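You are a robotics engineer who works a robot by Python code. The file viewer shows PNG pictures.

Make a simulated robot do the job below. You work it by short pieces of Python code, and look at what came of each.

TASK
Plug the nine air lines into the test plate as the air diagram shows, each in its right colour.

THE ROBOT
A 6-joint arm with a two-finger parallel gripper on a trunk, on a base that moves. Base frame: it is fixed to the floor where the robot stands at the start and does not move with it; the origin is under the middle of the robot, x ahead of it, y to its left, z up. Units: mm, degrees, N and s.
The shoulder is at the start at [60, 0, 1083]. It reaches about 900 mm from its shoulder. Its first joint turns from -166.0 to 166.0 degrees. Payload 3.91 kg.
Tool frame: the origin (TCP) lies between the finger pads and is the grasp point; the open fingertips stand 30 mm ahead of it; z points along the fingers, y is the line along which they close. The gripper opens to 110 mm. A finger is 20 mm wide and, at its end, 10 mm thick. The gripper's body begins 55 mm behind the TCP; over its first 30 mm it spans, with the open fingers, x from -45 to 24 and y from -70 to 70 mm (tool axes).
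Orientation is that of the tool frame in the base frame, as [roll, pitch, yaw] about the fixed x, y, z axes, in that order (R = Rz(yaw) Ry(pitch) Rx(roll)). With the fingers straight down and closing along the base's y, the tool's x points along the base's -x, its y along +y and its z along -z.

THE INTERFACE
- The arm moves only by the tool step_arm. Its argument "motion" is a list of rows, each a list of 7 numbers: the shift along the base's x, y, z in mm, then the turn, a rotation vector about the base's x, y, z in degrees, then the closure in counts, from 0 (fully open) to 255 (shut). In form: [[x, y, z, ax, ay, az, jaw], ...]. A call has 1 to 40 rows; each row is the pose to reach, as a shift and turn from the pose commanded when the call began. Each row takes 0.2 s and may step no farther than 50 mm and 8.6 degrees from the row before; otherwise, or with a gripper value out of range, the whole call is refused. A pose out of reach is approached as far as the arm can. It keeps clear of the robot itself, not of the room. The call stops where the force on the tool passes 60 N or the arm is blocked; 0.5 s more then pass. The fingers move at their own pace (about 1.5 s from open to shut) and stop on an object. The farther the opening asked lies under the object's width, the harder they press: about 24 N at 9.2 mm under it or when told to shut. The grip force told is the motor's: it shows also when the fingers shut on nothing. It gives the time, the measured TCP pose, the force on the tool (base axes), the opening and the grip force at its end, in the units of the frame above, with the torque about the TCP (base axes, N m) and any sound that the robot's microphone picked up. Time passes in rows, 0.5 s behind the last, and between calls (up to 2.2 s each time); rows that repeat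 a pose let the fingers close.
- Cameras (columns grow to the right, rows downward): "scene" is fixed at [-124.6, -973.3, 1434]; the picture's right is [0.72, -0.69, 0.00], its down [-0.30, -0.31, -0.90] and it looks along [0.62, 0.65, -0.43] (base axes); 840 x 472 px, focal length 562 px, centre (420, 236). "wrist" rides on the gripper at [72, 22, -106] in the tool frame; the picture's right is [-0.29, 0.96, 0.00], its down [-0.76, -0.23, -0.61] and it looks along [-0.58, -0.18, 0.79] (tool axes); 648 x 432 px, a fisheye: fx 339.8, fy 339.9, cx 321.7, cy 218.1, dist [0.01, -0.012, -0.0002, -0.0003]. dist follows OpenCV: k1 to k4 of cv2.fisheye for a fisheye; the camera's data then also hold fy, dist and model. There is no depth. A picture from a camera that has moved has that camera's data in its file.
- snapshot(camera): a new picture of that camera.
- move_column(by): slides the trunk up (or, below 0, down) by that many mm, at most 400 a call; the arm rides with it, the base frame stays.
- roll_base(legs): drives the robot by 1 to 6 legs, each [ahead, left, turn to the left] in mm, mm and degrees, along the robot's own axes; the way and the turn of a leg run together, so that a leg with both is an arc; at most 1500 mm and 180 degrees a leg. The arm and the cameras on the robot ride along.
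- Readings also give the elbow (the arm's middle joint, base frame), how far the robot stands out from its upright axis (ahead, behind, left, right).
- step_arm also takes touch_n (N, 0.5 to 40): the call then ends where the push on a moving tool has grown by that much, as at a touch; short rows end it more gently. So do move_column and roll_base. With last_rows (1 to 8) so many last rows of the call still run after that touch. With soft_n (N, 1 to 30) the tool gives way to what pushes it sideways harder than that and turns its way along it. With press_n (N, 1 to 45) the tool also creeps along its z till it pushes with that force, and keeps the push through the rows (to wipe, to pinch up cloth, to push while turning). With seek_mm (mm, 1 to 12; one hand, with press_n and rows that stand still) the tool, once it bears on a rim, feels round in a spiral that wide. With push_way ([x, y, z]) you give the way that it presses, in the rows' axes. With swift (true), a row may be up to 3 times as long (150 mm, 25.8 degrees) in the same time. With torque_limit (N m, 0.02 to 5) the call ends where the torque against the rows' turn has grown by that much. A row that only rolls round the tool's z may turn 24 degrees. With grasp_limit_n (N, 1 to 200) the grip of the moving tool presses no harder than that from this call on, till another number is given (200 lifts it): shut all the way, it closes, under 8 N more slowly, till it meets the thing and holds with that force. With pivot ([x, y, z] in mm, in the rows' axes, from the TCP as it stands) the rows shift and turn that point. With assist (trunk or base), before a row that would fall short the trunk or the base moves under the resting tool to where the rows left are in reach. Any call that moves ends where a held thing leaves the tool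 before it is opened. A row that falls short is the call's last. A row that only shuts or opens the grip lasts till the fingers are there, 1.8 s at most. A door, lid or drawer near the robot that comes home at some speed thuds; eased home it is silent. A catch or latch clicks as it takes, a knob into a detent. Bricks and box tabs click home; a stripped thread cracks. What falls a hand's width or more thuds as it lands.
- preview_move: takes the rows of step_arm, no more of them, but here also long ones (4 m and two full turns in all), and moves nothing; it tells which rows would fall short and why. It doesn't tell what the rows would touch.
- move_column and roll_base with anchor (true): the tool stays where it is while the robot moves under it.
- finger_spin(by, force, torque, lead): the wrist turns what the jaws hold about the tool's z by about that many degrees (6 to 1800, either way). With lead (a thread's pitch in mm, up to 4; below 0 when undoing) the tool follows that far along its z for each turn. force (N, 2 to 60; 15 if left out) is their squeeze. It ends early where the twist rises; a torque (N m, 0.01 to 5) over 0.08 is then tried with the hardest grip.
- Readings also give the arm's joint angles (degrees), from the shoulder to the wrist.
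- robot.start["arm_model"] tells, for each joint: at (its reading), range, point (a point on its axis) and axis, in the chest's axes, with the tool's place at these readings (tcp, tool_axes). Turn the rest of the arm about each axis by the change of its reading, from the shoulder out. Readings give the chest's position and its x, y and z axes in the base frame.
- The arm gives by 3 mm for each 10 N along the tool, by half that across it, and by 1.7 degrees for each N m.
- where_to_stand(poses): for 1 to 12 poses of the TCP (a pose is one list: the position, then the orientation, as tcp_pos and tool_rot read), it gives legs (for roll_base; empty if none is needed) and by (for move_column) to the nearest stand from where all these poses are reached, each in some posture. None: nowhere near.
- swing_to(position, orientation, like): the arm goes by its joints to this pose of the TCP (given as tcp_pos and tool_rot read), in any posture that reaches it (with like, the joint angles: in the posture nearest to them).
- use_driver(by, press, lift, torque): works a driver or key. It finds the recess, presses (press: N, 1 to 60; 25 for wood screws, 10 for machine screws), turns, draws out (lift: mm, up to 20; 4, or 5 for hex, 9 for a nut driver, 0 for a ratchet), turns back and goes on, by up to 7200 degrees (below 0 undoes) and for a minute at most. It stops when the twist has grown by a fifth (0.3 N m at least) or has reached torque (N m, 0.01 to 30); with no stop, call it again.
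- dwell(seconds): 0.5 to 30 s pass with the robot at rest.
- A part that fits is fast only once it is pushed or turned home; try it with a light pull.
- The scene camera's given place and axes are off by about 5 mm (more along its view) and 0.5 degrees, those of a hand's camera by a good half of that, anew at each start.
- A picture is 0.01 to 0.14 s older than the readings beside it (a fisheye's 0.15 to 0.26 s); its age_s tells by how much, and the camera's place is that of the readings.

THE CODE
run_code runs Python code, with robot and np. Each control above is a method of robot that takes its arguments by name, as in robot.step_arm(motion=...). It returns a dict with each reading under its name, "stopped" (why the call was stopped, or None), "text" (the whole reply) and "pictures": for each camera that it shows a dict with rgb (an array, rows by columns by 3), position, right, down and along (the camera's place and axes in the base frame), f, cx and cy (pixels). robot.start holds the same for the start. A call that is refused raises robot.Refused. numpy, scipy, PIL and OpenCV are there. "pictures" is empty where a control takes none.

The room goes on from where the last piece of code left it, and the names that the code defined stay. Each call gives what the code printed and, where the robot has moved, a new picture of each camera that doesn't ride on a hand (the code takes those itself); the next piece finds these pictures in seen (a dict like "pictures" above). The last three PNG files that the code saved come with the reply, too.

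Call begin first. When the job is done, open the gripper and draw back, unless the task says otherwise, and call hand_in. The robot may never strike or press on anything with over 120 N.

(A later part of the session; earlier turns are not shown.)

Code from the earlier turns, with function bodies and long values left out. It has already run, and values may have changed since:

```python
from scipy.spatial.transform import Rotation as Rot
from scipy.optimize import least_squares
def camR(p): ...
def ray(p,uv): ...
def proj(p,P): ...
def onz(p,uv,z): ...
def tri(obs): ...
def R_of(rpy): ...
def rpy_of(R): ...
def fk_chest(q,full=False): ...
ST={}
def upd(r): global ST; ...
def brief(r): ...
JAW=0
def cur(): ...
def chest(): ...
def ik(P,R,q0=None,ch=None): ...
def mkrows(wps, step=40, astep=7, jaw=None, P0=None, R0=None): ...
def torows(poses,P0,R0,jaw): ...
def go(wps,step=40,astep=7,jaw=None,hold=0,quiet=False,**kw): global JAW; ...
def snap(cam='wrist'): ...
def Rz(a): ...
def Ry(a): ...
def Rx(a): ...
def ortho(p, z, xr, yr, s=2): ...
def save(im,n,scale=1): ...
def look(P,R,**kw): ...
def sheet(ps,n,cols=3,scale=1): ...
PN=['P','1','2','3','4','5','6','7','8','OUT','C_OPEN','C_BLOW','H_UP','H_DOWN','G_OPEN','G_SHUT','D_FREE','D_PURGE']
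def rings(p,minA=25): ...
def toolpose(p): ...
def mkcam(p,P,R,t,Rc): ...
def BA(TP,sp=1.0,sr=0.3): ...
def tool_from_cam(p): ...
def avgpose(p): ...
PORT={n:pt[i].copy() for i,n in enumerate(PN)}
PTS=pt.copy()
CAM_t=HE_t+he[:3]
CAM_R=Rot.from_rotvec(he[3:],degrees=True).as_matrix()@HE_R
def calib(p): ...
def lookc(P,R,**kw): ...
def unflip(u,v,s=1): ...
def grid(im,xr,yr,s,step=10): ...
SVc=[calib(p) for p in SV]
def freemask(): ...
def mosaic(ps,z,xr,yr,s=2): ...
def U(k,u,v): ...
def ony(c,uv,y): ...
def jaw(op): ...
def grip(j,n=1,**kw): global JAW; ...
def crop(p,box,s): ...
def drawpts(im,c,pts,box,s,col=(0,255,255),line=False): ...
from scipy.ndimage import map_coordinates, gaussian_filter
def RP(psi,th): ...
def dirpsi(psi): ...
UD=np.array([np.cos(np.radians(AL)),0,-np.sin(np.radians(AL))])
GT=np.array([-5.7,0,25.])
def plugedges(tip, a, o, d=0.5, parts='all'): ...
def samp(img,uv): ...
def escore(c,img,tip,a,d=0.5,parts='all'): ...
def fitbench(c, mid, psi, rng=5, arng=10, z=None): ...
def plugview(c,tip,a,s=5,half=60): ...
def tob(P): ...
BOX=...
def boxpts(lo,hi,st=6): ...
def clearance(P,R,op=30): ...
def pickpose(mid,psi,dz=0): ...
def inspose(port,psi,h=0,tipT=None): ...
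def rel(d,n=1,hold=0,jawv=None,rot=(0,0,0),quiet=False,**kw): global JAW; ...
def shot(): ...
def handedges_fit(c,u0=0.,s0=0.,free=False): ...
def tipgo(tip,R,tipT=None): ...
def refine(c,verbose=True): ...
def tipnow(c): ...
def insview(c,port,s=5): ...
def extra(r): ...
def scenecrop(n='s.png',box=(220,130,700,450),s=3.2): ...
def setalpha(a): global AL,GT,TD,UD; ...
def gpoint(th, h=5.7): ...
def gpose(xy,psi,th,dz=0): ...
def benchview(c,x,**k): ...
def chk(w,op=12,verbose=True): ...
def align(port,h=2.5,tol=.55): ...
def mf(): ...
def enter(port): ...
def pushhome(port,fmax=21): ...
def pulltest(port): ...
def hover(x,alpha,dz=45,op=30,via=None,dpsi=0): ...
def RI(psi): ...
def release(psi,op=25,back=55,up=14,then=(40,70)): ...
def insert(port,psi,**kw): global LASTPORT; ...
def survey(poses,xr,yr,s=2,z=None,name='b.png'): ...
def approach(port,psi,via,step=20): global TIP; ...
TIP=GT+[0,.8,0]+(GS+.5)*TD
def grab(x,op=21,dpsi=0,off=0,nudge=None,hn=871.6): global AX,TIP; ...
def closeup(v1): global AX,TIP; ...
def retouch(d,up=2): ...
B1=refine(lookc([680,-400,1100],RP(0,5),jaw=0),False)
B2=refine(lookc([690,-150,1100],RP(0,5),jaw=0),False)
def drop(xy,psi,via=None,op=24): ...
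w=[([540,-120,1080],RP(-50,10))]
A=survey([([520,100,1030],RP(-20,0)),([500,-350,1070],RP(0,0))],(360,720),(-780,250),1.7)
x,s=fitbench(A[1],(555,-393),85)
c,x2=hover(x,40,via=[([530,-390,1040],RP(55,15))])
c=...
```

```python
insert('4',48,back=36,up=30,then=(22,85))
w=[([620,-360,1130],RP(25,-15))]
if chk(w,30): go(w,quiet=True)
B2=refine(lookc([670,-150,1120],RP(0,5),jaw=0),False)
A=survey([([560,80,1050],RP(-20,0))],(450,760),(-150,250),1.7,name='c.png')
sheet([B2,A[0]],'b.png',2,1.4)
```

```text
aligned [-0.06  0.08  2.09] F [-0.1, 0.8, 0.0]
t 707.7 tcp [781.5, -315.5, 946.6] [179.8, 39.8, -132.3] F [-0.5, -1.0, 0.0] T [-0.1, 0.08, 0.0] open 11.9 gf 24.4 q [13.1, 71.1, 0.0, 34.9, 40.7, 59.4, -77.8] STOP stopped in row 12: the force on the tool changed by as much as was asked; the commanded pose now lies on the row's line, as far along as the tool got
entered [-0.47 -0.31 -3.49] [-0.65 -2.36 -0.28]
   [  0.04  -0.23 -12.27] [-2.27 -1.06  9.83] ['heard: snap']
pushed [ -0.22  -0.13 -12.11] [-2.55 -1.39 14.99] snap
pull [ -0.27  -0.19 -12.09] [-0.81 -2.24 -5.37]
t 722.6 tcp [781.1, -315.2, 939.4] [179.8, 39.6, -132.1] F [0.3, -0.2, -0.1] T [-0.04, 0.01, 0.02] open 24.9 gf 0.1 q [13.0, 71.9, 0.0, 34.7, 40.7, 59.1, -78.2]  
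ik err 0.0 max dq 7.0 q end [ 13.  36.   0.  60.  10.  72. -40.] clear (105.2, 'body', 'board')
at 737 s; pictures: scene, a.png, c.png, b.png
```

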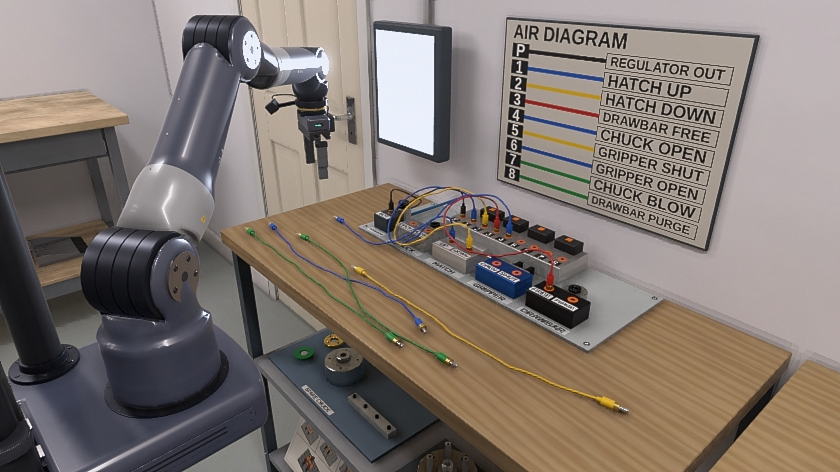

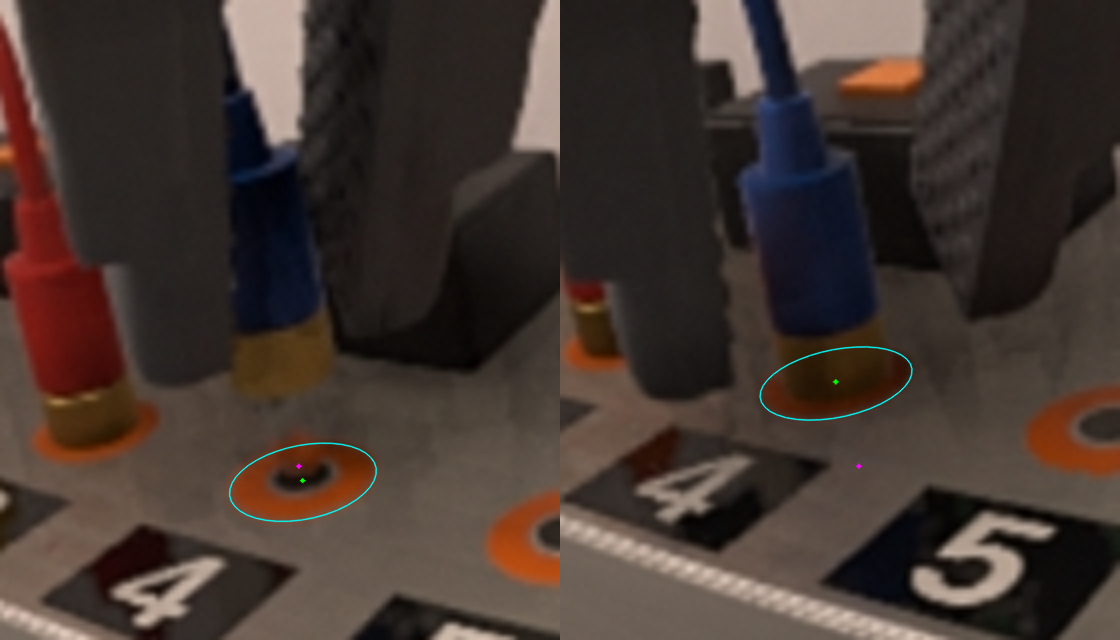

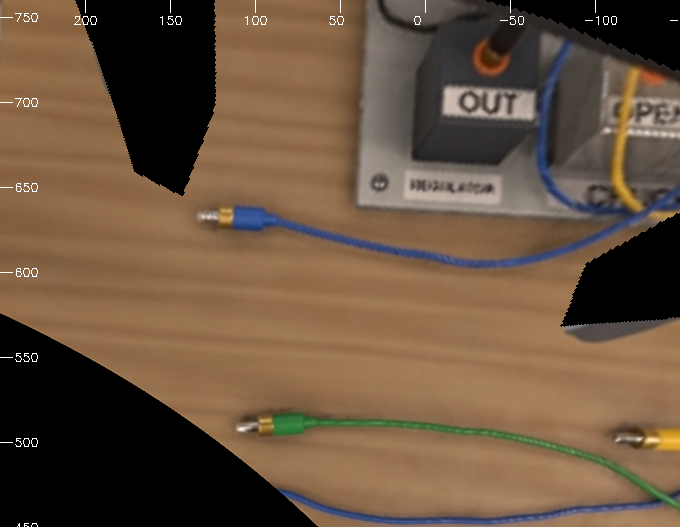

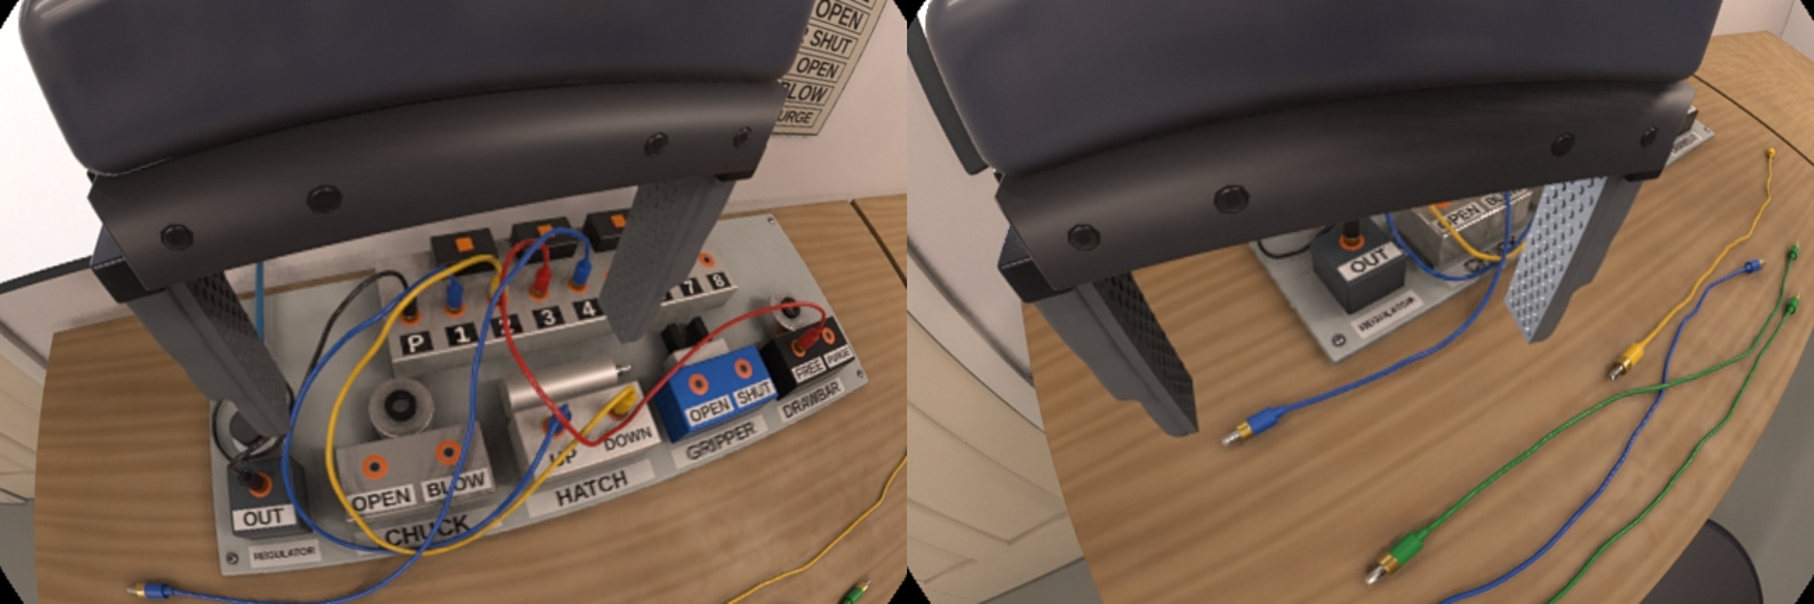

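```python
def addplug(*ns):
    for n in ns:
        b=tob(PORT[n]);BOX['plug'+n]=([b[0]-7,b[1]-7,904],[b[0]+7,b[1]+7,940])
addplug('P','1','2','3','4','OUT','H_UP','H_DOWN','D_FREE')
x,s=fitbench(A[0],(632,104),-93);print(x,s)
for a in(40,45):
    setalpha(a)
    for dp in(0,-10):
        P,R=pickpose(x,x[2]+dp);print(a,dp,clearance(P,R,22),ik(P,R))
    for psi in(-25,-10,0,15,30):
        P,R=inspose('C_OPEN',psi,-12);print('  ',psi,clearance(P,R,25),ik(P,R))
```

```text
[631.5  104.13 -95.05] 5.755833389223651
40 0 [(-7.0, 'body', 'front'), (-0.8, 'body', 'plugOUT'), (2.3, 'upper', 'front')] (array([-19.43,  69.54,   0.  ,  55.37,  63.7 ,  51.07,  73.5 ]), np.float64(3.7605572999673214e-13))
40 -10 [(-11.7, 'body', 'front'), (3.9, 'upper', 'front'), (16.8, 'body', 'plugOUT')] (array([-20.95,  66.26,   0.  ,  62.92,  71.05,  40.95,  72.96]), np.float64(2.5634738483147033e-13))
   -25 [(25.5, 'fing', 'front'), (39.6, 'fing', 'plugOUT'), (43.3, 'fing', 'mocks')] (array([-24.95,  55.71,   0.  ,  68.73, -51.09,  39.21,  86.18]), np.float64(2.0252102064606188e-13))
   -10 [(25.5, 'fing', 'front'), (46.2, 'fing', 'plugOUT'), (49.0, 'fing', 'mocks')] (array([-21.69,  52.6 ,   0.  ,  75.26, -51.52,  25.54,  73.95]), np.float64(3.492703835771489e-13))
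   0 [(25.5, 'fing', 'front'), (48.6, 'fing', 'plugOUT'), (50.2, 'fing', 'mocks')] (array([-19.  ,  51.3 ,   0.  ,  77.99, -45.27,  17.11,  58.76]), np.float64(5.85188426753342e-13))
   15 [(25.5, 'fing', 'front'), (44.7, 'fing', 'mocks'), (53.8, 'fing', 'plugOUT')] (array([-14.51,  50.59,   0.  ,  79.5 ,   1.94,   9.85,  -2.27]), np.float64(1.3240243183900765e-11))
   30 [(25.5, 'fing', 'front'), (38.2, 'fing', 'mocks'), (39.3, 'body', 'plugH_UP')] (array([-10.04,  51.38,   0.  ,  77.85,  46.27,  17.71, -60.41]), np.float64(2.437125358786785e-13))
45 0 [(-2.9, 'body', 'front'), (-0.1, 'body', 'plugOUT'), (9.2, 'upper', 'plugOUT')] (array([-20.61,  68.72,   0.  ,  54.04,  56.12,  50.17,  80.55]), np.float64(2.8892513535336724e-13))
45 -10 [(-7.1, 'body', 'front'), (12.2, 'upper', 'front'), (16.8, 'body', 'plugOUT')] (array([-22.05,  65.59,   0.  ,  61.08,  61.1 ,  40.12,  82.76]), np.float64(7.7616656731259e-12))
   -25 [(23.7, 'fing', 'front'), (39.5, 'fing', 'plugOUT'), (42.6, 'fing', 'mocks')] (array([-26.15,  56.01,   0.  ,  71.13, -61.82,  38.65,  96.82]), np.float64(1.7932208579850276e-13))
   -10 [(23.7, 'fing', 'front'), (46.3, 'fing', 'plugOUT'), (49.0, 'fing', 'mocks')] (array([-22.56,  52.71,   0.  ,  78.23, -69.45,  23.97,  92.  ]), np.float64(9.103908390980449e-12))
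   0 [(23.7, 'fing', 'front'), (48.8, 'fing', 'plugOUT'), (50.3, 'fing', 'mocks')] (array([-19.55,  51.34,   0.  ,  81.21, -73.66,  14.26,  87.27]), np.float64(1.619917235359559e-13))
   15 [(23.7, 'fing', 'front'), (44.2, 'fing', 'mocks'), (54.6, 'fing', 'plugOUT')] (array([-14.49,  50.58,   0.  ,  82.88,  14.07,   1.53, -14.41]), np.float64(1.5069479135519667e-13))
   30 [(23.7, 'fing', 'front'), (35.8, 'body', 'plugH_UP'), (37.1, 'fing', 'mocks')] (array([ -9.47,  51.42,   0.  ,  81.07,  73.58,  15.  , -87.85]), np.float64(6.599743161660344e-12))
at 737 s; pictures: none, as the robot has not moved
```

```python
setalpha(55)
for dp in(-10,-15):
    P,R=pickpose(x,x[2]+dp);cl=clearance(P,R,24);print(dp,cl,ik(P,R))
for psi in(-25,-15):
    P,R=inspose('C_OPEN',psi,-12);print('  ',psi,clearance(P,R,25),ik(P,R))
if cl[0][0]>6:
    c,x2=hover(x,55,dpsi=-15,via=[([580,100,1050],RP(-80,15))])
    c=grab(x2,dpsi=-15,op=24)
    w=[tipgo([630,125,980],RP(-105,30)),tipgo([670,100,1080],RP(-90,-10)),tipgo([700,40,1080],RP(-50,-45)),tipgo([690,-60,1060],RI(-25))]
    if chk(w):
        go(w,step=20,astep=5,hold=4);c=shot();sheet([c],'b.png',1,1.2);scenecrop(box=(300,90,600,300),s=3.2)
```

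```text
-10 [(7.1, 'body', 'front'), (16.9, 'body', 'plugOUT'), (22.0, 'fing', 'bench')] (array([-24.41,  65.39,   0.  ,  56.05,  41.1 ,  42.37, 102.34]), np.float64(2.8501777702751284e-13))
-15 [(7.1, 'body', 'front'), (22.0, 'fing', 'bench'), (24.7, 'body', 'plugOUT')] (array([-25.16,  64.25,   0.  ,  58.54,  40.86,  38.16, 106.66]), np.float64(2.660850851492713e-13))
   -25 [(20.2, 'fing', 'front'), (39.5, 'fing', 'plugOUT'), (40.5, 'fing', 'mocks')] (array([-28.3 ,  57.69,   0.  ,  74.71, -81.98,  41.54, 116.91]), np.float64(2.775399184327521e-13))
   -15 [(20.2, 'fing', 'front'), (44.5, 'cam', 'bench'), (44.6, 'fing', 'plugOUT')] (array([-25.71,  55.18,   0.  ,  80.51, -94.76,  32.42, 121.9 ]), np.float64(8.105889806012688e-14))
ik err 0.0 max dq 5.0 q end [-25.  60.   0.  59.  38.  42. 111.] clear (29.9, 'body', 'plugOUT')
hover fit [631.93 103.91 -94.26] 6.962584777453355
clear [(7.1, 'body', 'front'), (22.0, 'fing', 'bench'), (23.1, 'body', 'plugOUT')]
touch at [630.88 103.51 865.69] [-0.28 -0.65  1.01] True
t 749.5 tcp [627.9, 91.9, 891.1] [179.8, -35.3, 70.8] F [0.3, 0.3, 0.8] T [0.0, 0.02, 0.0] open 11.6 gf 23.7 q [-24.9, 64.3, 0.0, 58.7, 41.7, 38.3, 105.0]  
in hand [0.03 0.28 0.   0.   0.97] 7.2473828671832905 open 11.6
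ik err 46.2 max dq 18.0 q end [-32.  44.   0.  66. -61.  52.  89.] clear (39.2, 'body', 'plugOUT')
at 752 s; pictures: scene, a.png
```

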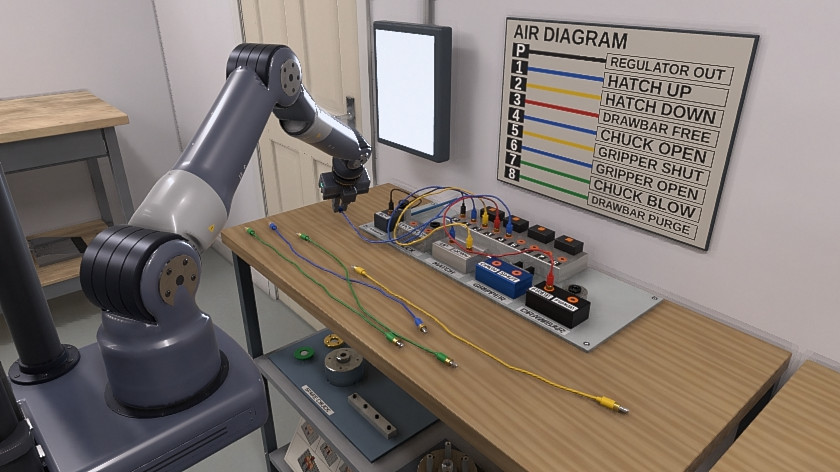

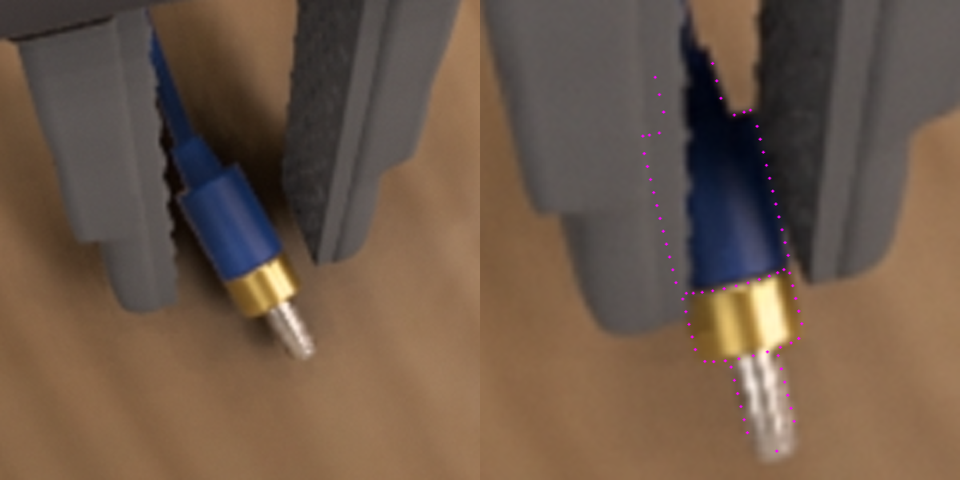

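```python
w=[tipgo([610,100,980],RP(-100,30)),tipgo([600,40,1060],RP(-55,-10)),tipgo([670,30,1070],RP(-20,-45)),tipgo([770,20,1050],RP(-12,-55)),tipgo([740,-60,1030],RI(-18))]
if chk(w):
    go(w,step=20,astep=5,hold=4);c=shot();sheet([c],'b.png',1,1.2);scenecrop(box=(300,90,600,300),s=3.2)
```

```text
ik err 0.0 max dq 6.0 q end [-28.  50.   0.  61. -61.  43.  84.] clear (33.2, 'body', 'plugOUT')
t 760.3 tcp [716.4, -52.3, 1072.1] [-179.5, 55.0, 162.4] F [-0.4, -0.5, -0.9] T [0.05, -0.03, 0.04] open 11.6 gf 23.3 q [-28.0, 49.8, 0.0, 61.5, -61.0, 42.6, 83.6]
at 761 s; pictures: scene, b.png, s.png
```

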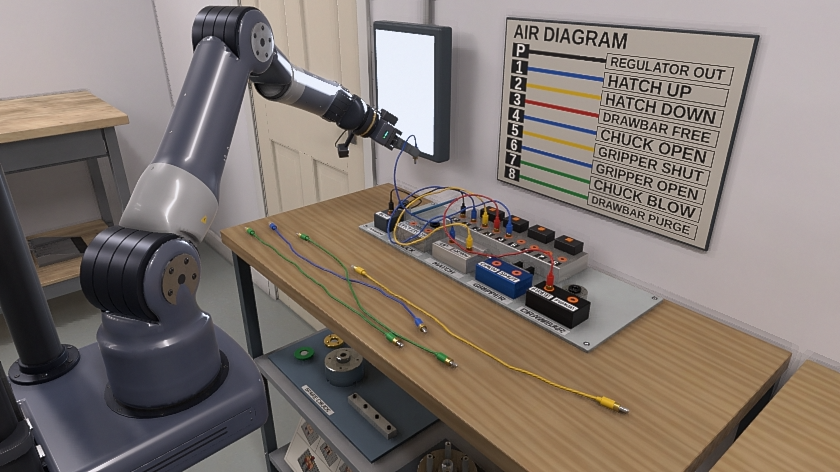

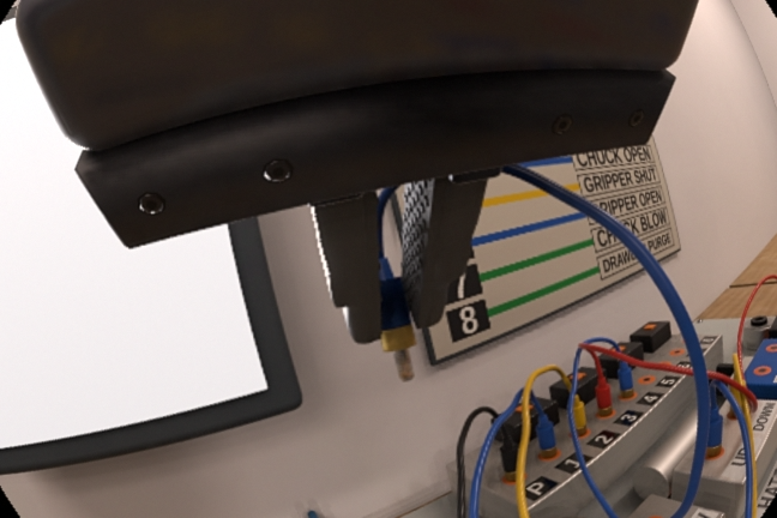

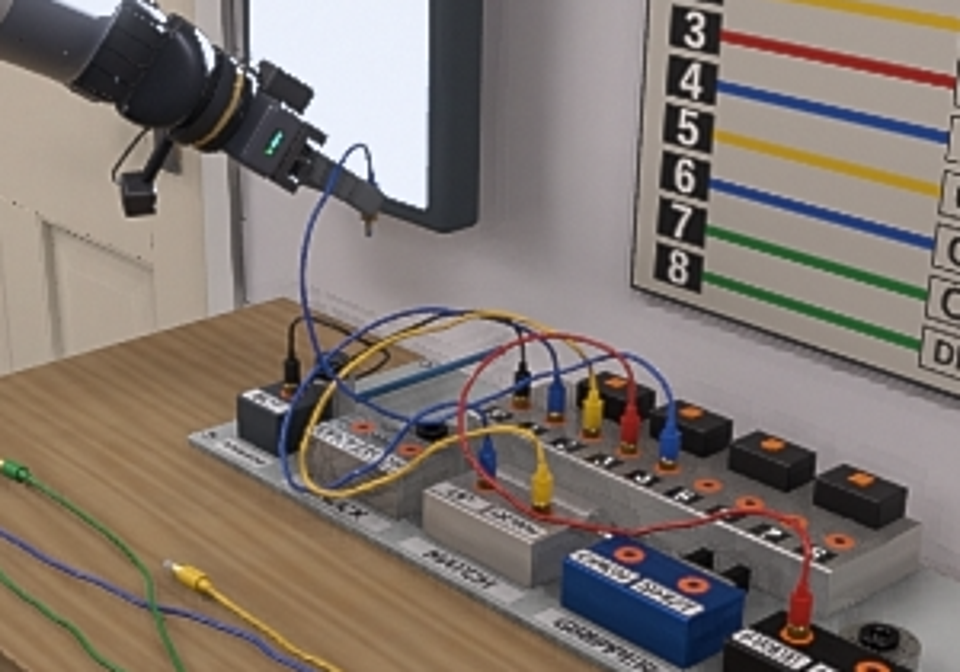

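```python
w=[tipgo([640,-40,1040],RI(-20)),tipgo([540,-40,1000],RI(-25)),tipgo([520,-70,960],RI(-25))]
if chk(w):
    go(w,step=20,astep=5,hold=4);s1=snap('scene')
    w=[tipgo([620,-100,945],RI(-22)),tipgo([675,-101,930],RI(-22))]
    if chk(w):
        go(w,step=15,astep=5,hold=4);s2=snap('scene');c=refine(shot());sheet([c],'a.png',1,1.2)
        save(np.hstack([s1['rgb'][140:300,300:540],s2['rgb'][140:300,300:540]]),'b.png',3.4)
```

```text
ik err 0.0 max dq 6.0 q end [-44.  37.   0. 101. -78.  52. 127.] clear (112.3, 'cam', 'bench')
t 765.3 tcp [498.2, -61.1, 1002.7] [-179.5, 55.2, 155.5] F [-1.4, -0.2, 0.6] T [0.03, -0.04, 0.01] open 11.6 gf 23.6 q [-43.8, 36.8, 0.0, 101.6, -78.5, 51.3, 127.3]  
ik err 0.0 max dq 5.0 q end [-28.  51.   0.  81. -82.  39. 115.] clear (58.1, 'fing', 'front')
t 768.4 tcp [650.0, -94.5, 973.6] [179.8, 55.1, 158.2] F [-0.4, 0.2, 0.2] T [0.0, 0.02, 0.04] open 11.6 gf 23.9 q [-28.2, 50.5, 0.0, 81.3, -83.3, 39.3, 115.7]  
rings ['C_BLOW', 'C_OPEN'] dpose [ 0.43  0.8   0.12  0.   -0.01  0.01] res 0.03
at 769 s; pictures: scene, a.png, b.png
```

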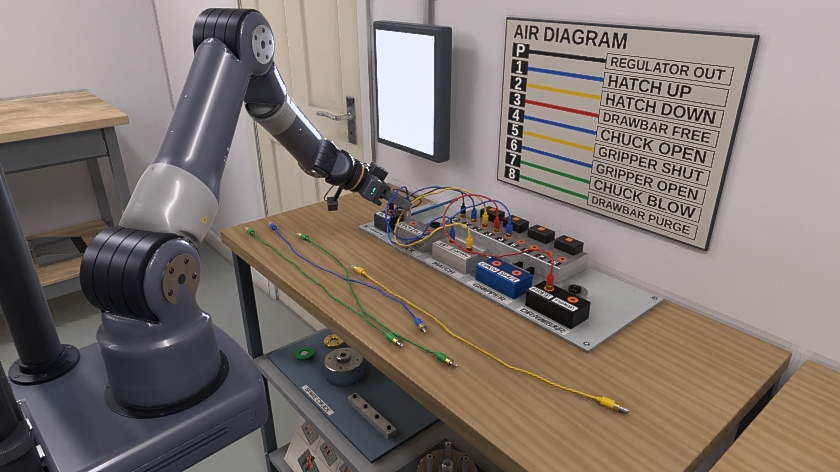

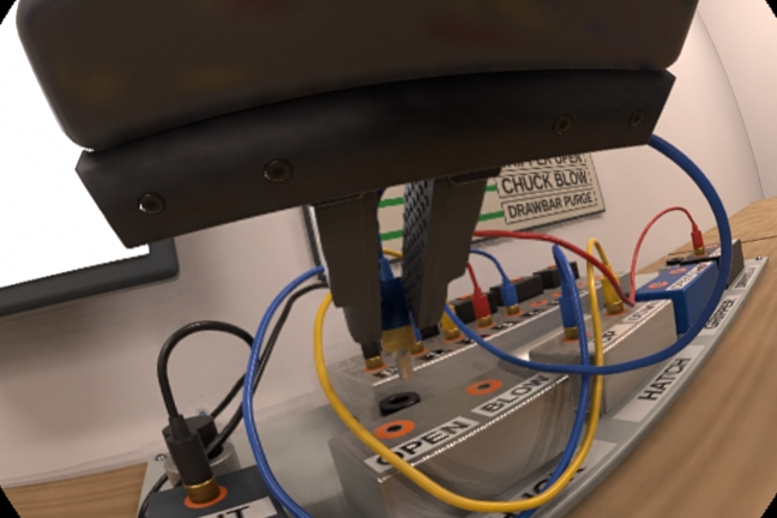

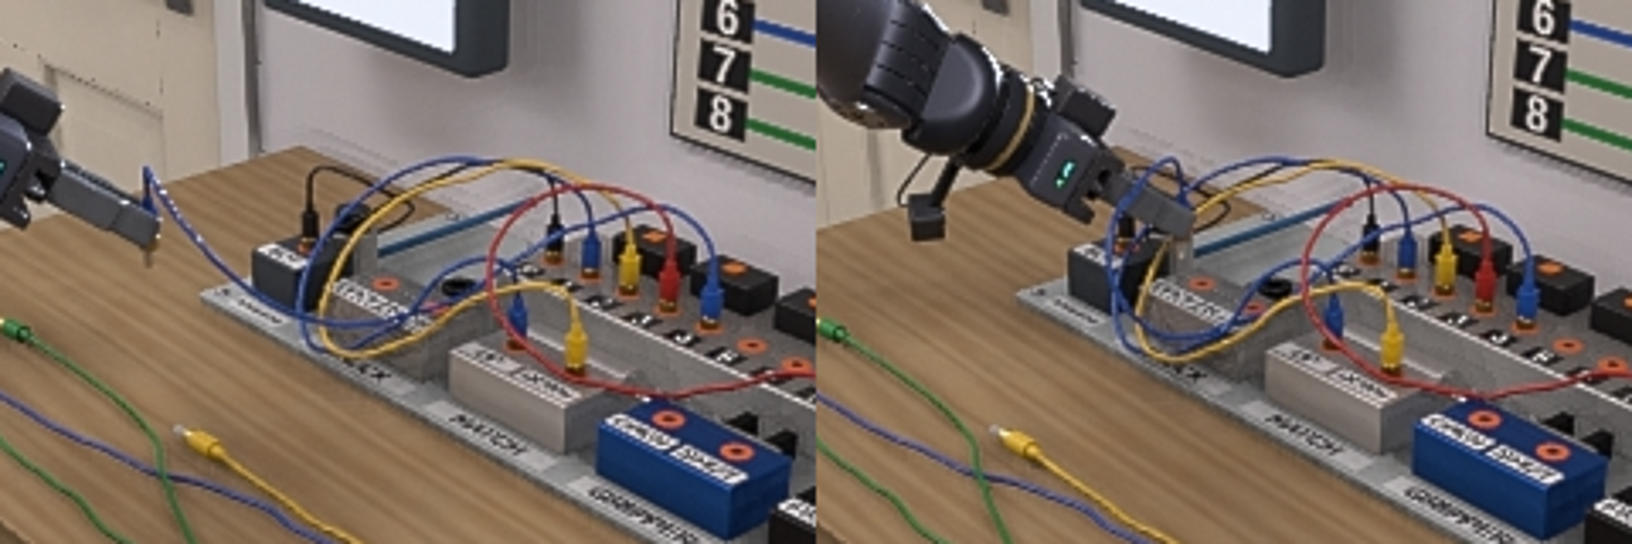

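```python
c=approach('C_OPEN',-22,[],step=8)
insert('C_OPEN',-22,back=50,up=22,then=(30,85));addplug('C_OPEN')
w=[([560,-100,1110],RP(-10,-15))]
if chk(w,30): go(w,quiet=True)
B2=refine(lookc([700,-130,1090],RP(0,10),jaw=0),False)
B1=refine(lookc([620,-170,1030],RP(0,-15),jaw=0),False)
sheet([B2,B1],'b.png',2,1.4)
```

```text
ik err 0.0 max dq 4.0 q end [-27.  54.   0.  77. -82.  39. 114.] clear (46.2, 'fing', 'front')
no rings
over C_OPEN [-0.09  0.27 13.53] hand [0.05 0.32 0.   0.   0.14] 5.914508168562964 F [ 0.25  0.39 -0.12]
aligned [ 0.   -0.12  2.32] F [0.4, -0.5, -0.3]
t 778.8 tcp [669.0, -91.5, 948.5] [-179.9, 55.1, 157.7] F [-0.1, -0.2, 0.5] T [-0.01, 0.02, 0.02] open 11.6 gf 24.0 q [-27.7, 55.5, 0.0, 76.7, -83.7, 39.3, 116.2] STOP stopped in row 8: the force on the tool changed by as much as was asked; the commanded pose now lies on the row's line, as far along as the tool got
entered [-0.42  0.22  0.68] [-0.34 -0.03  0.56]
Traceback (most recent call last):
  File "code69", line 3, in <module>
    insert('C_OPEN',-22,back=50,up=22,then=(30,85));addplug('C_OPEN')
    ~~~~~~^^^^^^^^^^^^^^^^^^^^^^^^^^^^^^^^^^^^^^^^^
  File "code39", line 13, in insert
    save(np.hstack([v0,insview(c,port,4)]),'a.png');raise Exception('not in')
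                                                    ^^^^^^^^^^^^^^^^^^^^^^^^^
Exception: not in
at 779 s; pictures: scene, a.png
```

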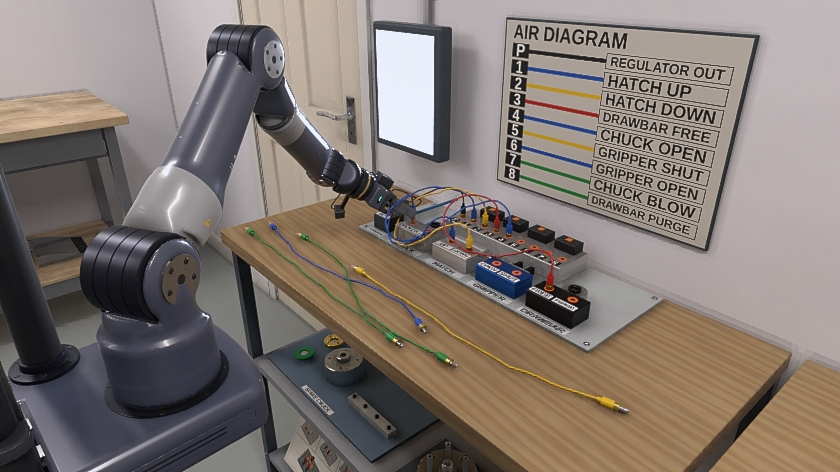

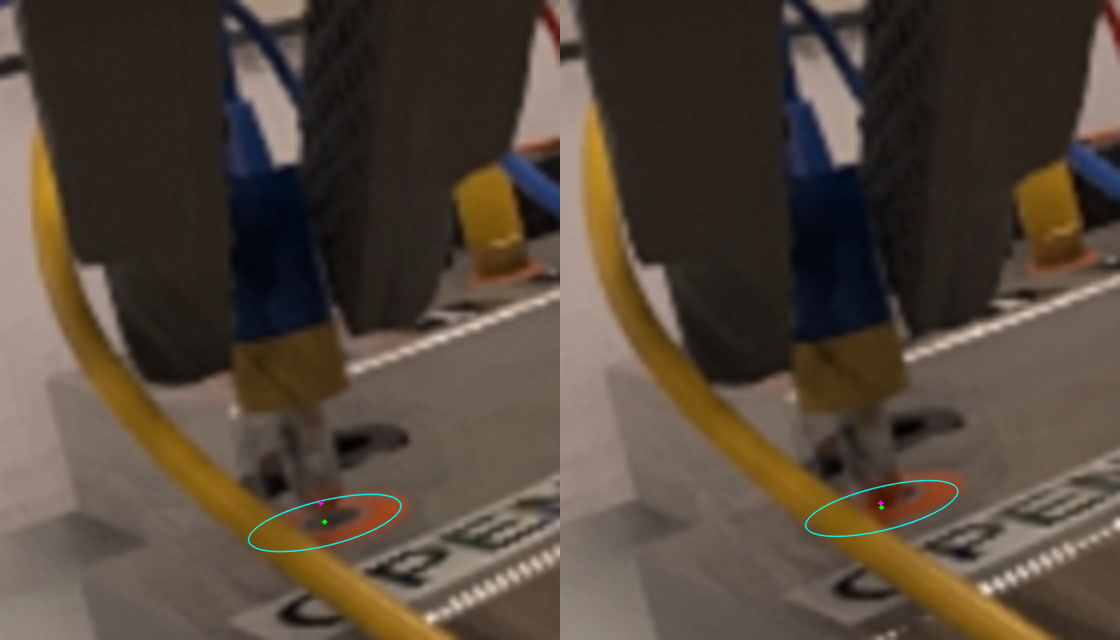

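```python
r=rel([0,0,-2.5],n=3,hold=4);c=refine(shot());print(tipnow(c)-PORT['C_OPEN'],mf(),ST['ft_torque'],handedges_fit(c,0.,free=True)[:2])
box=(280,260,440,350);im=crop(c,box,8)
t=np.linspace(0,2*np.pi,40)
im2=im.copy()
for n in('C_OPEN','C_BLOW'): drawpts(im2,c,PORT[n]+np.c_[9*np.cos(t),9*np.sin(t),0*t],box,8,(0,255,255),True)
save(np.vstack([im,im2]),'a.png',.9)
```

```text
t 780.7 tcp [669.0, -91.3, 948.2] [-179.8, 55.5, 157.7] F [0.2, -2.4, 6.3] T [-0.09, -0.14, -0.06] open 11.6 gf 23.9 q [-27.8, 55.7, 0.0, 76.6, -84.3, 39.6, 116.8]  
no rings
[0.12 0.13 0.63] [-0.33 -0.99  6.27] [-0.09, -0.09, -0.02] (array([ 0.22,  0.32, -0.2 ,  4.06, -0.42]), np.float64(6.752388311527603))
at 781 s; pictures: scene, a.png
```

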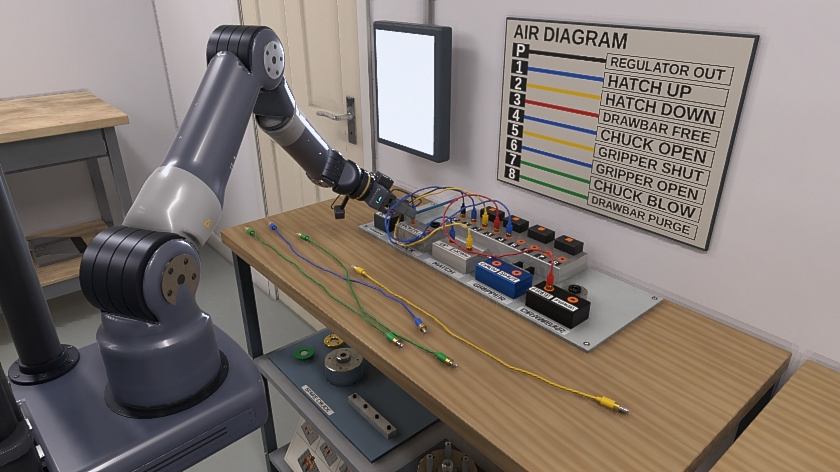

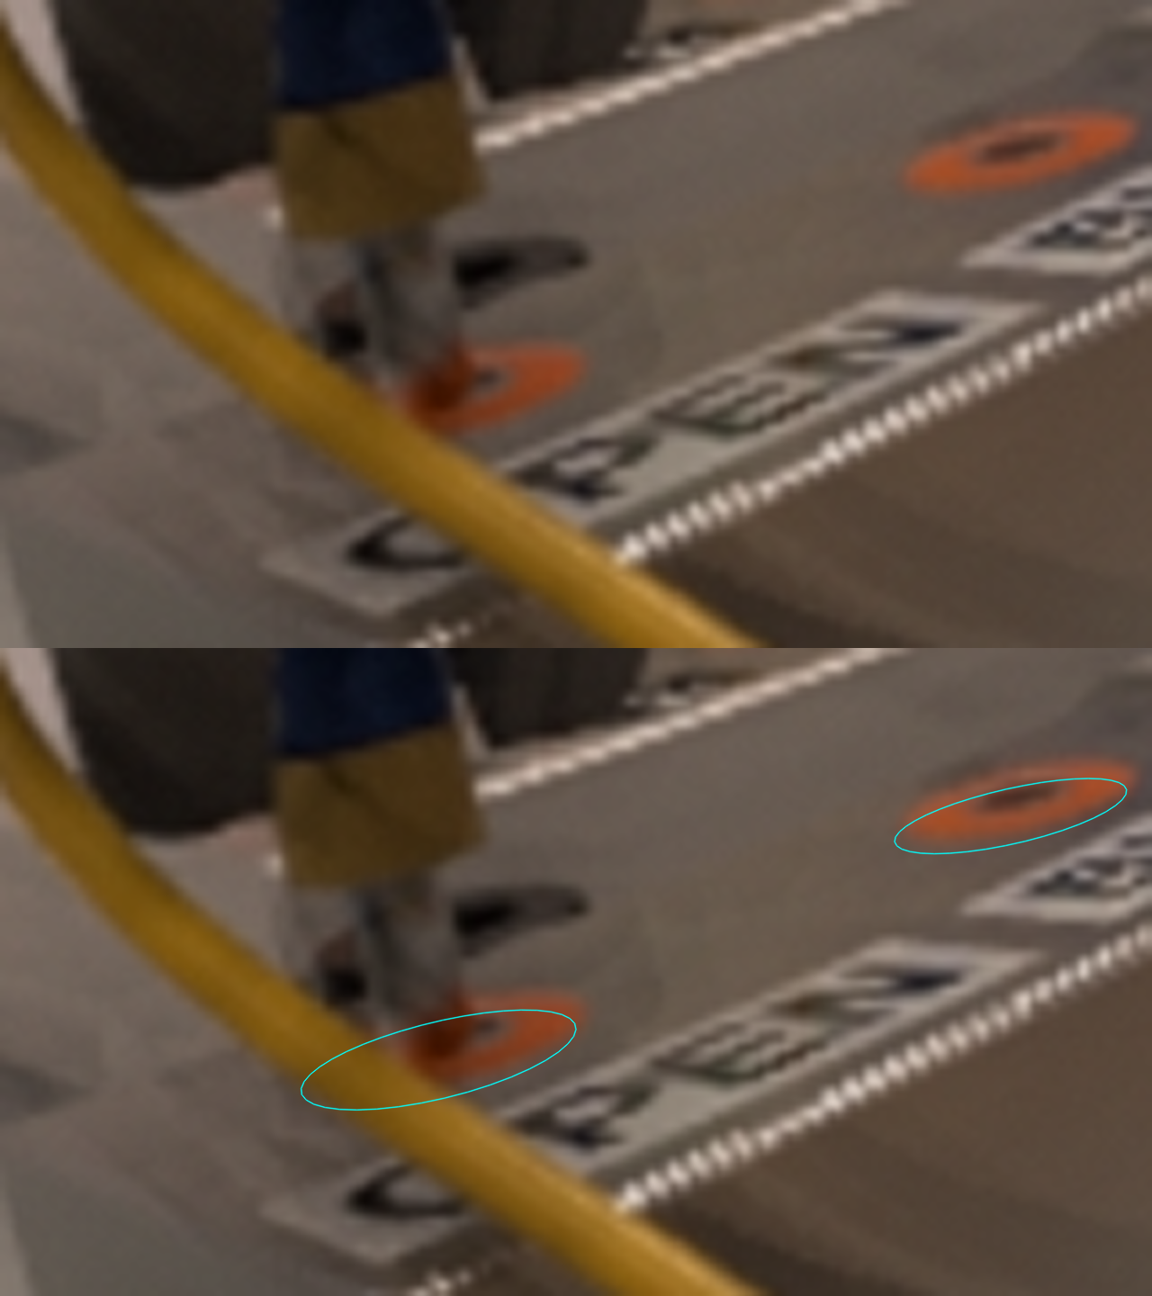

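```python
def ringfit(c,j):
    img=c['rgb'].astype(float);O=np.clip(((img[...,0]-img[...,1])/(img[...,0]+10)-.2)/.25,0,1)*(img[...,1]>0.28*img[...,0])*(img[...,0]>60)
    t=np.linspace(0,2*np.pi,48,endpoint=False);E=np.c_[np.cos(t),np.sin(t),0*t]
    e=proj(c,PTS[j]+9*E);ce=proj(c,PTS[j])
    if not(15<ce[0]<633 and 15<ce[1]<417) or np.ptp(e[:,0])<18 and np.ptp(e[:,1])<18: return None
    tg=np.roll(e,-1,0)-np.roll(e,1,0);n=np.c_[tg[:,1],-tg[:,0]];n/=np.linalg.norm(n,axis=1)[:,None];n*=np.sign(((e-ce)*n).sum(1))[:,None]
    S=lambda q:map_coordinates(O,[q[:,1],q[:,0]],order=1,mode='nearest')
    def D(s): return S(e+s-1.1*n)-S(e+s+1.1*n)
    g=[(D(np.array([a,b])).mean(),a,b) for a in np.arange(-5,5.1,1) for b in np.arange(-5,5.1,1)];g.sort(reverse=True)
    s=np.array(g[0][1:])
    for it in range(3):
        ok=D(s)>.4
        if ok.mean()<.6: return None
        ks=np.linspace(-1.6,1.6,17);pr=np.array([S(e[ok]+s+k*n[ok]) for k in ks]);lo=pr[-1];hi=pr[0]
        off=((pr-lo)/np.maximum(hi-lo,.2)).clip(0,1).mean(0)*3.2-1.6
        sol=np.linalg.lstsq(np.vstack([np.c_[n[ok],np.ones(ok.sum())],[0,0,1.]]),np.r_[off,0],rcond=None)[0];s=s+sol[:2]
    return ce+s
def refine(c,verbose=True):
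    ob=[]
    for j in range(18):
        if 'plug'+PN[j] in BOX: continue
        u=ringfit(c,j)
        if u is not None: ob.append((j,*u))
    if not ob:
        if verbose: print('no rings')
        return c
    ob=np.array(ob);J=ob[:,0].astype(int)
    def mk(x): 
        P=c['P']+x[:3];R=Rot.from_rotvec(x[3:],degrees=True).as_matrix()@c['R'];q=mkcam(c,P,R,CAM_t,CAM_R);q['P']=P;q['R']=R;return q
    s=least_squares(lambda x:np.r_[((proj(mk(x),PTS[J])-ob[:,1:])/.25).ravel(),x[:3]/.7,x[3:]/.08],np.zeros(6),loss='soft_l1')
    if verbose: print('rings',[PN[j] for j in J],'dpose',s.x,'res',np.abs(s.fun[:-6]*.25).max().round(2))
    return mk(s.x)
for k in(1,9,10): refine(SVc[k])
c=refine(shot());print(tipnow(c)-PORT['C_OPEN'])
rel([0,0,5.5],n=2,hold=3)
c=refine(shot());print(tipnow(c)-PORT['C_OPEN'],mf())
save(insview(c,'C_OPEN'),'a.png')
```

```text
rings ['C_OPEN', 'C_BLOW', 'G_OPEN'] dpose [-0.96  0.24 -0.25  0.02  0.01  0.01] res 0.08
rings ['5', '6', '7', '8', 'G_SHUT'] dpose [ 0.08 -0.42 -0.68 -0.02 -0.01 -0.03] res 0.1
rings ['5', '6', '7', '8', 'G_OPEN', 'G_SHUT'] dpose [-0.02  0.8   0.24  0.01 -0.02  0.04] res 0.18
rings ['C_BLOW'] dpose [ 0.46  0.85 -0.79  0.01 -0.    0.01] res 0.05
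[ 0.58  0.99 -0.16]
t 782.8 tcp [671.4, -91.2, 950.4] [-179.9, 54.8, 157.5] F [-0.2, 0.0, -1.4] T [-0.01, 0.03, -0.02] open 11.6 gf 24.3 q [-27.6, 55.2, 0.0, 76.5, -82.7, 39.2, 115.1]  
rings ['C_BLOW'] dpose [ 0.12  0.37 -1.18  0.01  0.    0.  ] res 0.05
[0.49 1.54 1.93] [-0.32 -0.05 -0.45]
at 783 s; pictures: scene, a.png
```

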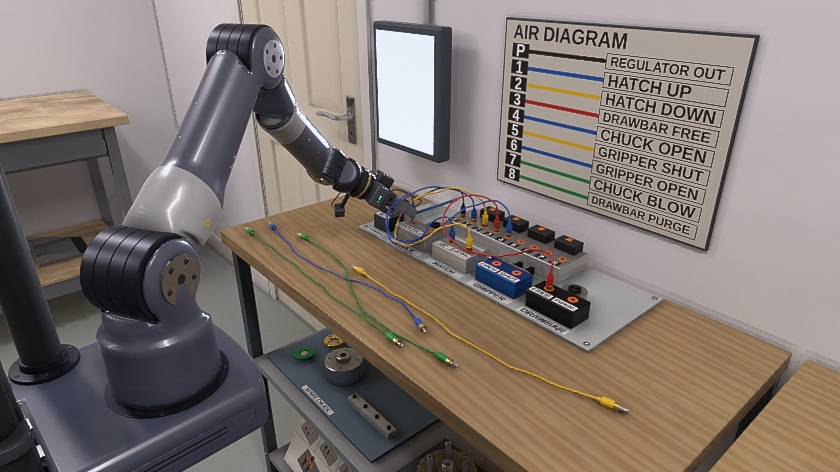

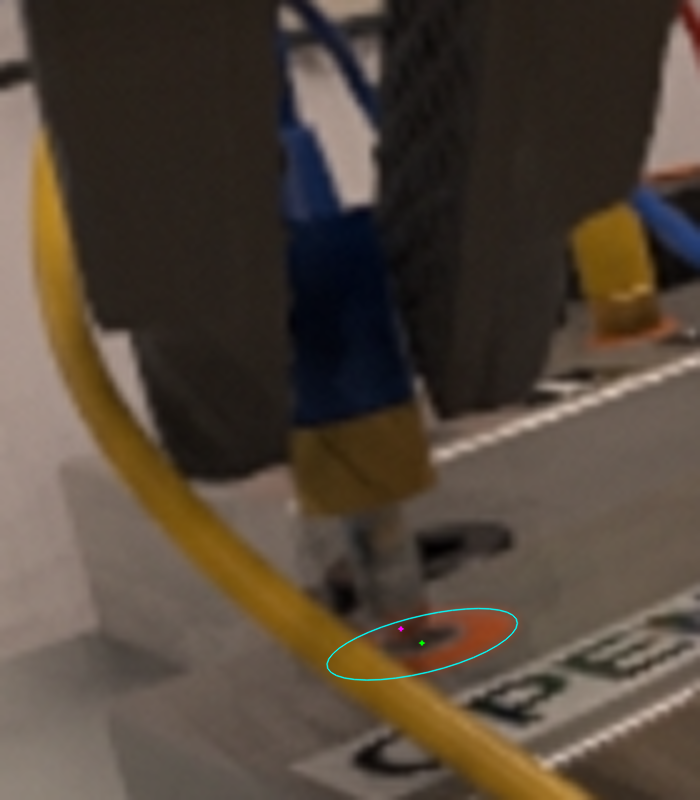

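```python
TIP=TIP+1.5*UD
insert('C_OPEN',-22,back=50,up=22,then=(30,85));addplug('C_OPEN')
w=[([560,-100,1110],RP(-10,-15))]
if chk(w,30): go(w,quiet=True)
B2=refine(lookc([690,-130,1090],RP(0,5),jaw=0),False)
B1=refine(lookc([620,-170,1050],RP(0,-15),jaw=0),False)
sheet([B2,B1],'b.png',2,1.4)
```

```text
aligned [-0.05  0.46  2.89] F [-1.2, 0.5, -0.6]
t 788.1 tcp [671.4, -92.6, 942.9] [-179.9, 54.8, 157.5] F [0.0, -0.9, -1.0] T [-0.02, 0.01, 0.02] open 11.6 gf 23.6 q [-27.3, 56.0, 0.0, 76.4, -83.6, 38.9, 116.1] STOP stopped in row 13: the force on the tool changed by as much as was asked; the commanded pose now lies on the row's line, as far along as the tool got
entered [ 0.44 -0.42 -4.76] [ 0.2   0.02 -0.31]
   [  0.22  -0.47 -12.66] [0.28 0.26 9.97] ['heard: snap']
pushed [  0.1   -0.62 -12.75] [ 0.4  -0.41 13.03] snap
pull [ -0.19  -0.03 -12.57] [ 1.27  2.51 -6.29]
t 800.0 tcp [670.3, -93.8, 934.4] [-180.0, 55.0, 157.6] F [-0.2, -0.8, 0.3] T [0.01, -0.05, 0.02] open 24.8 gf 0.2 q [-27.3, 57.0, 0.0, 76.6, -85.5, 38.7, 118.3]  
ik err 0.0 max dq 13.0 q end [-21.  30.   0.  72.  -9.  65.  34.] clear (134.1, 'fing', 'plugOUT')
at 813 s; pictures: scene, a.png, b.png
```

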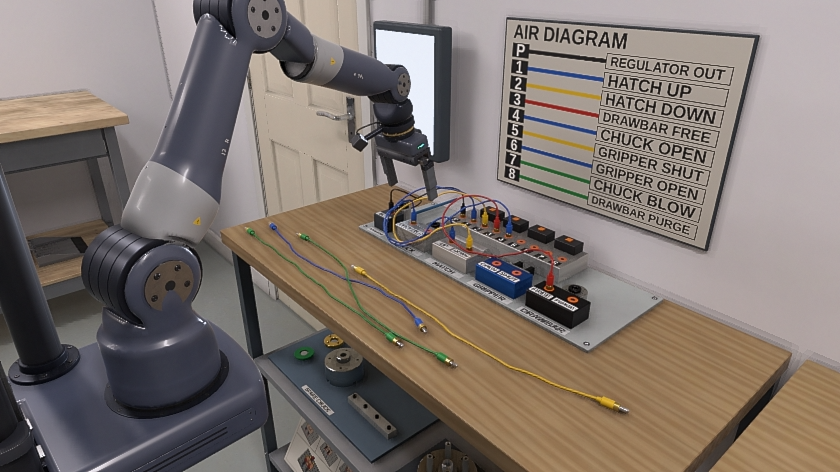

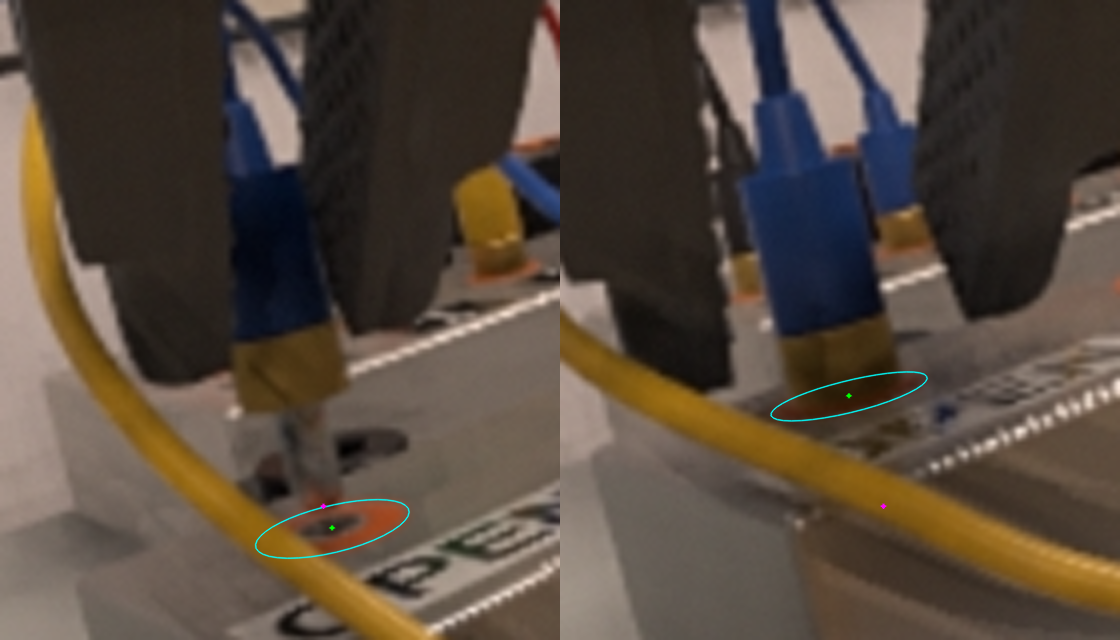

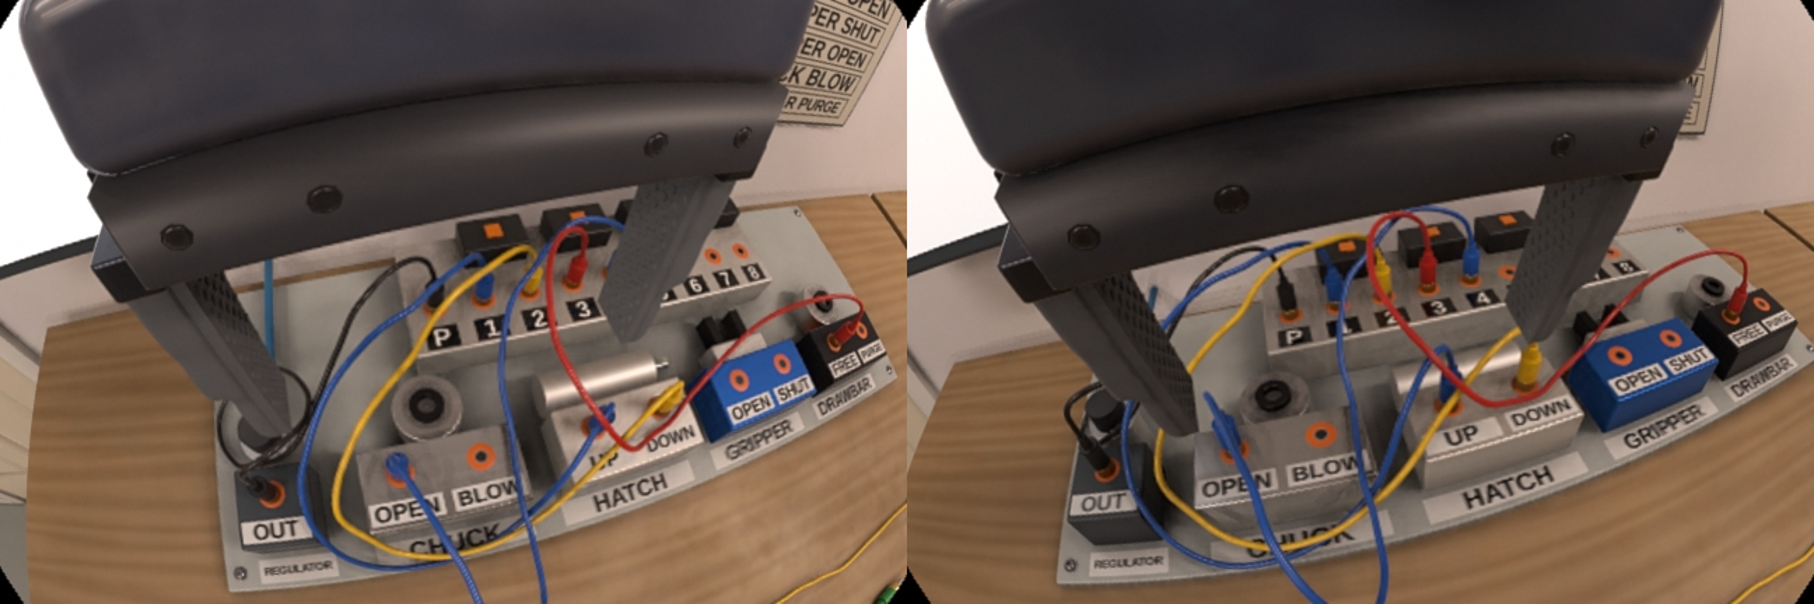

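```python
A=survey([([470,-60,1070],RP(0,0)),([440,-350,1070],RP(0,0)),([460,-620,1040],RP(0,0))],(340,700),(-780,250),1.7)
```

```text
at 822 s; pictures: scene, b.png
```

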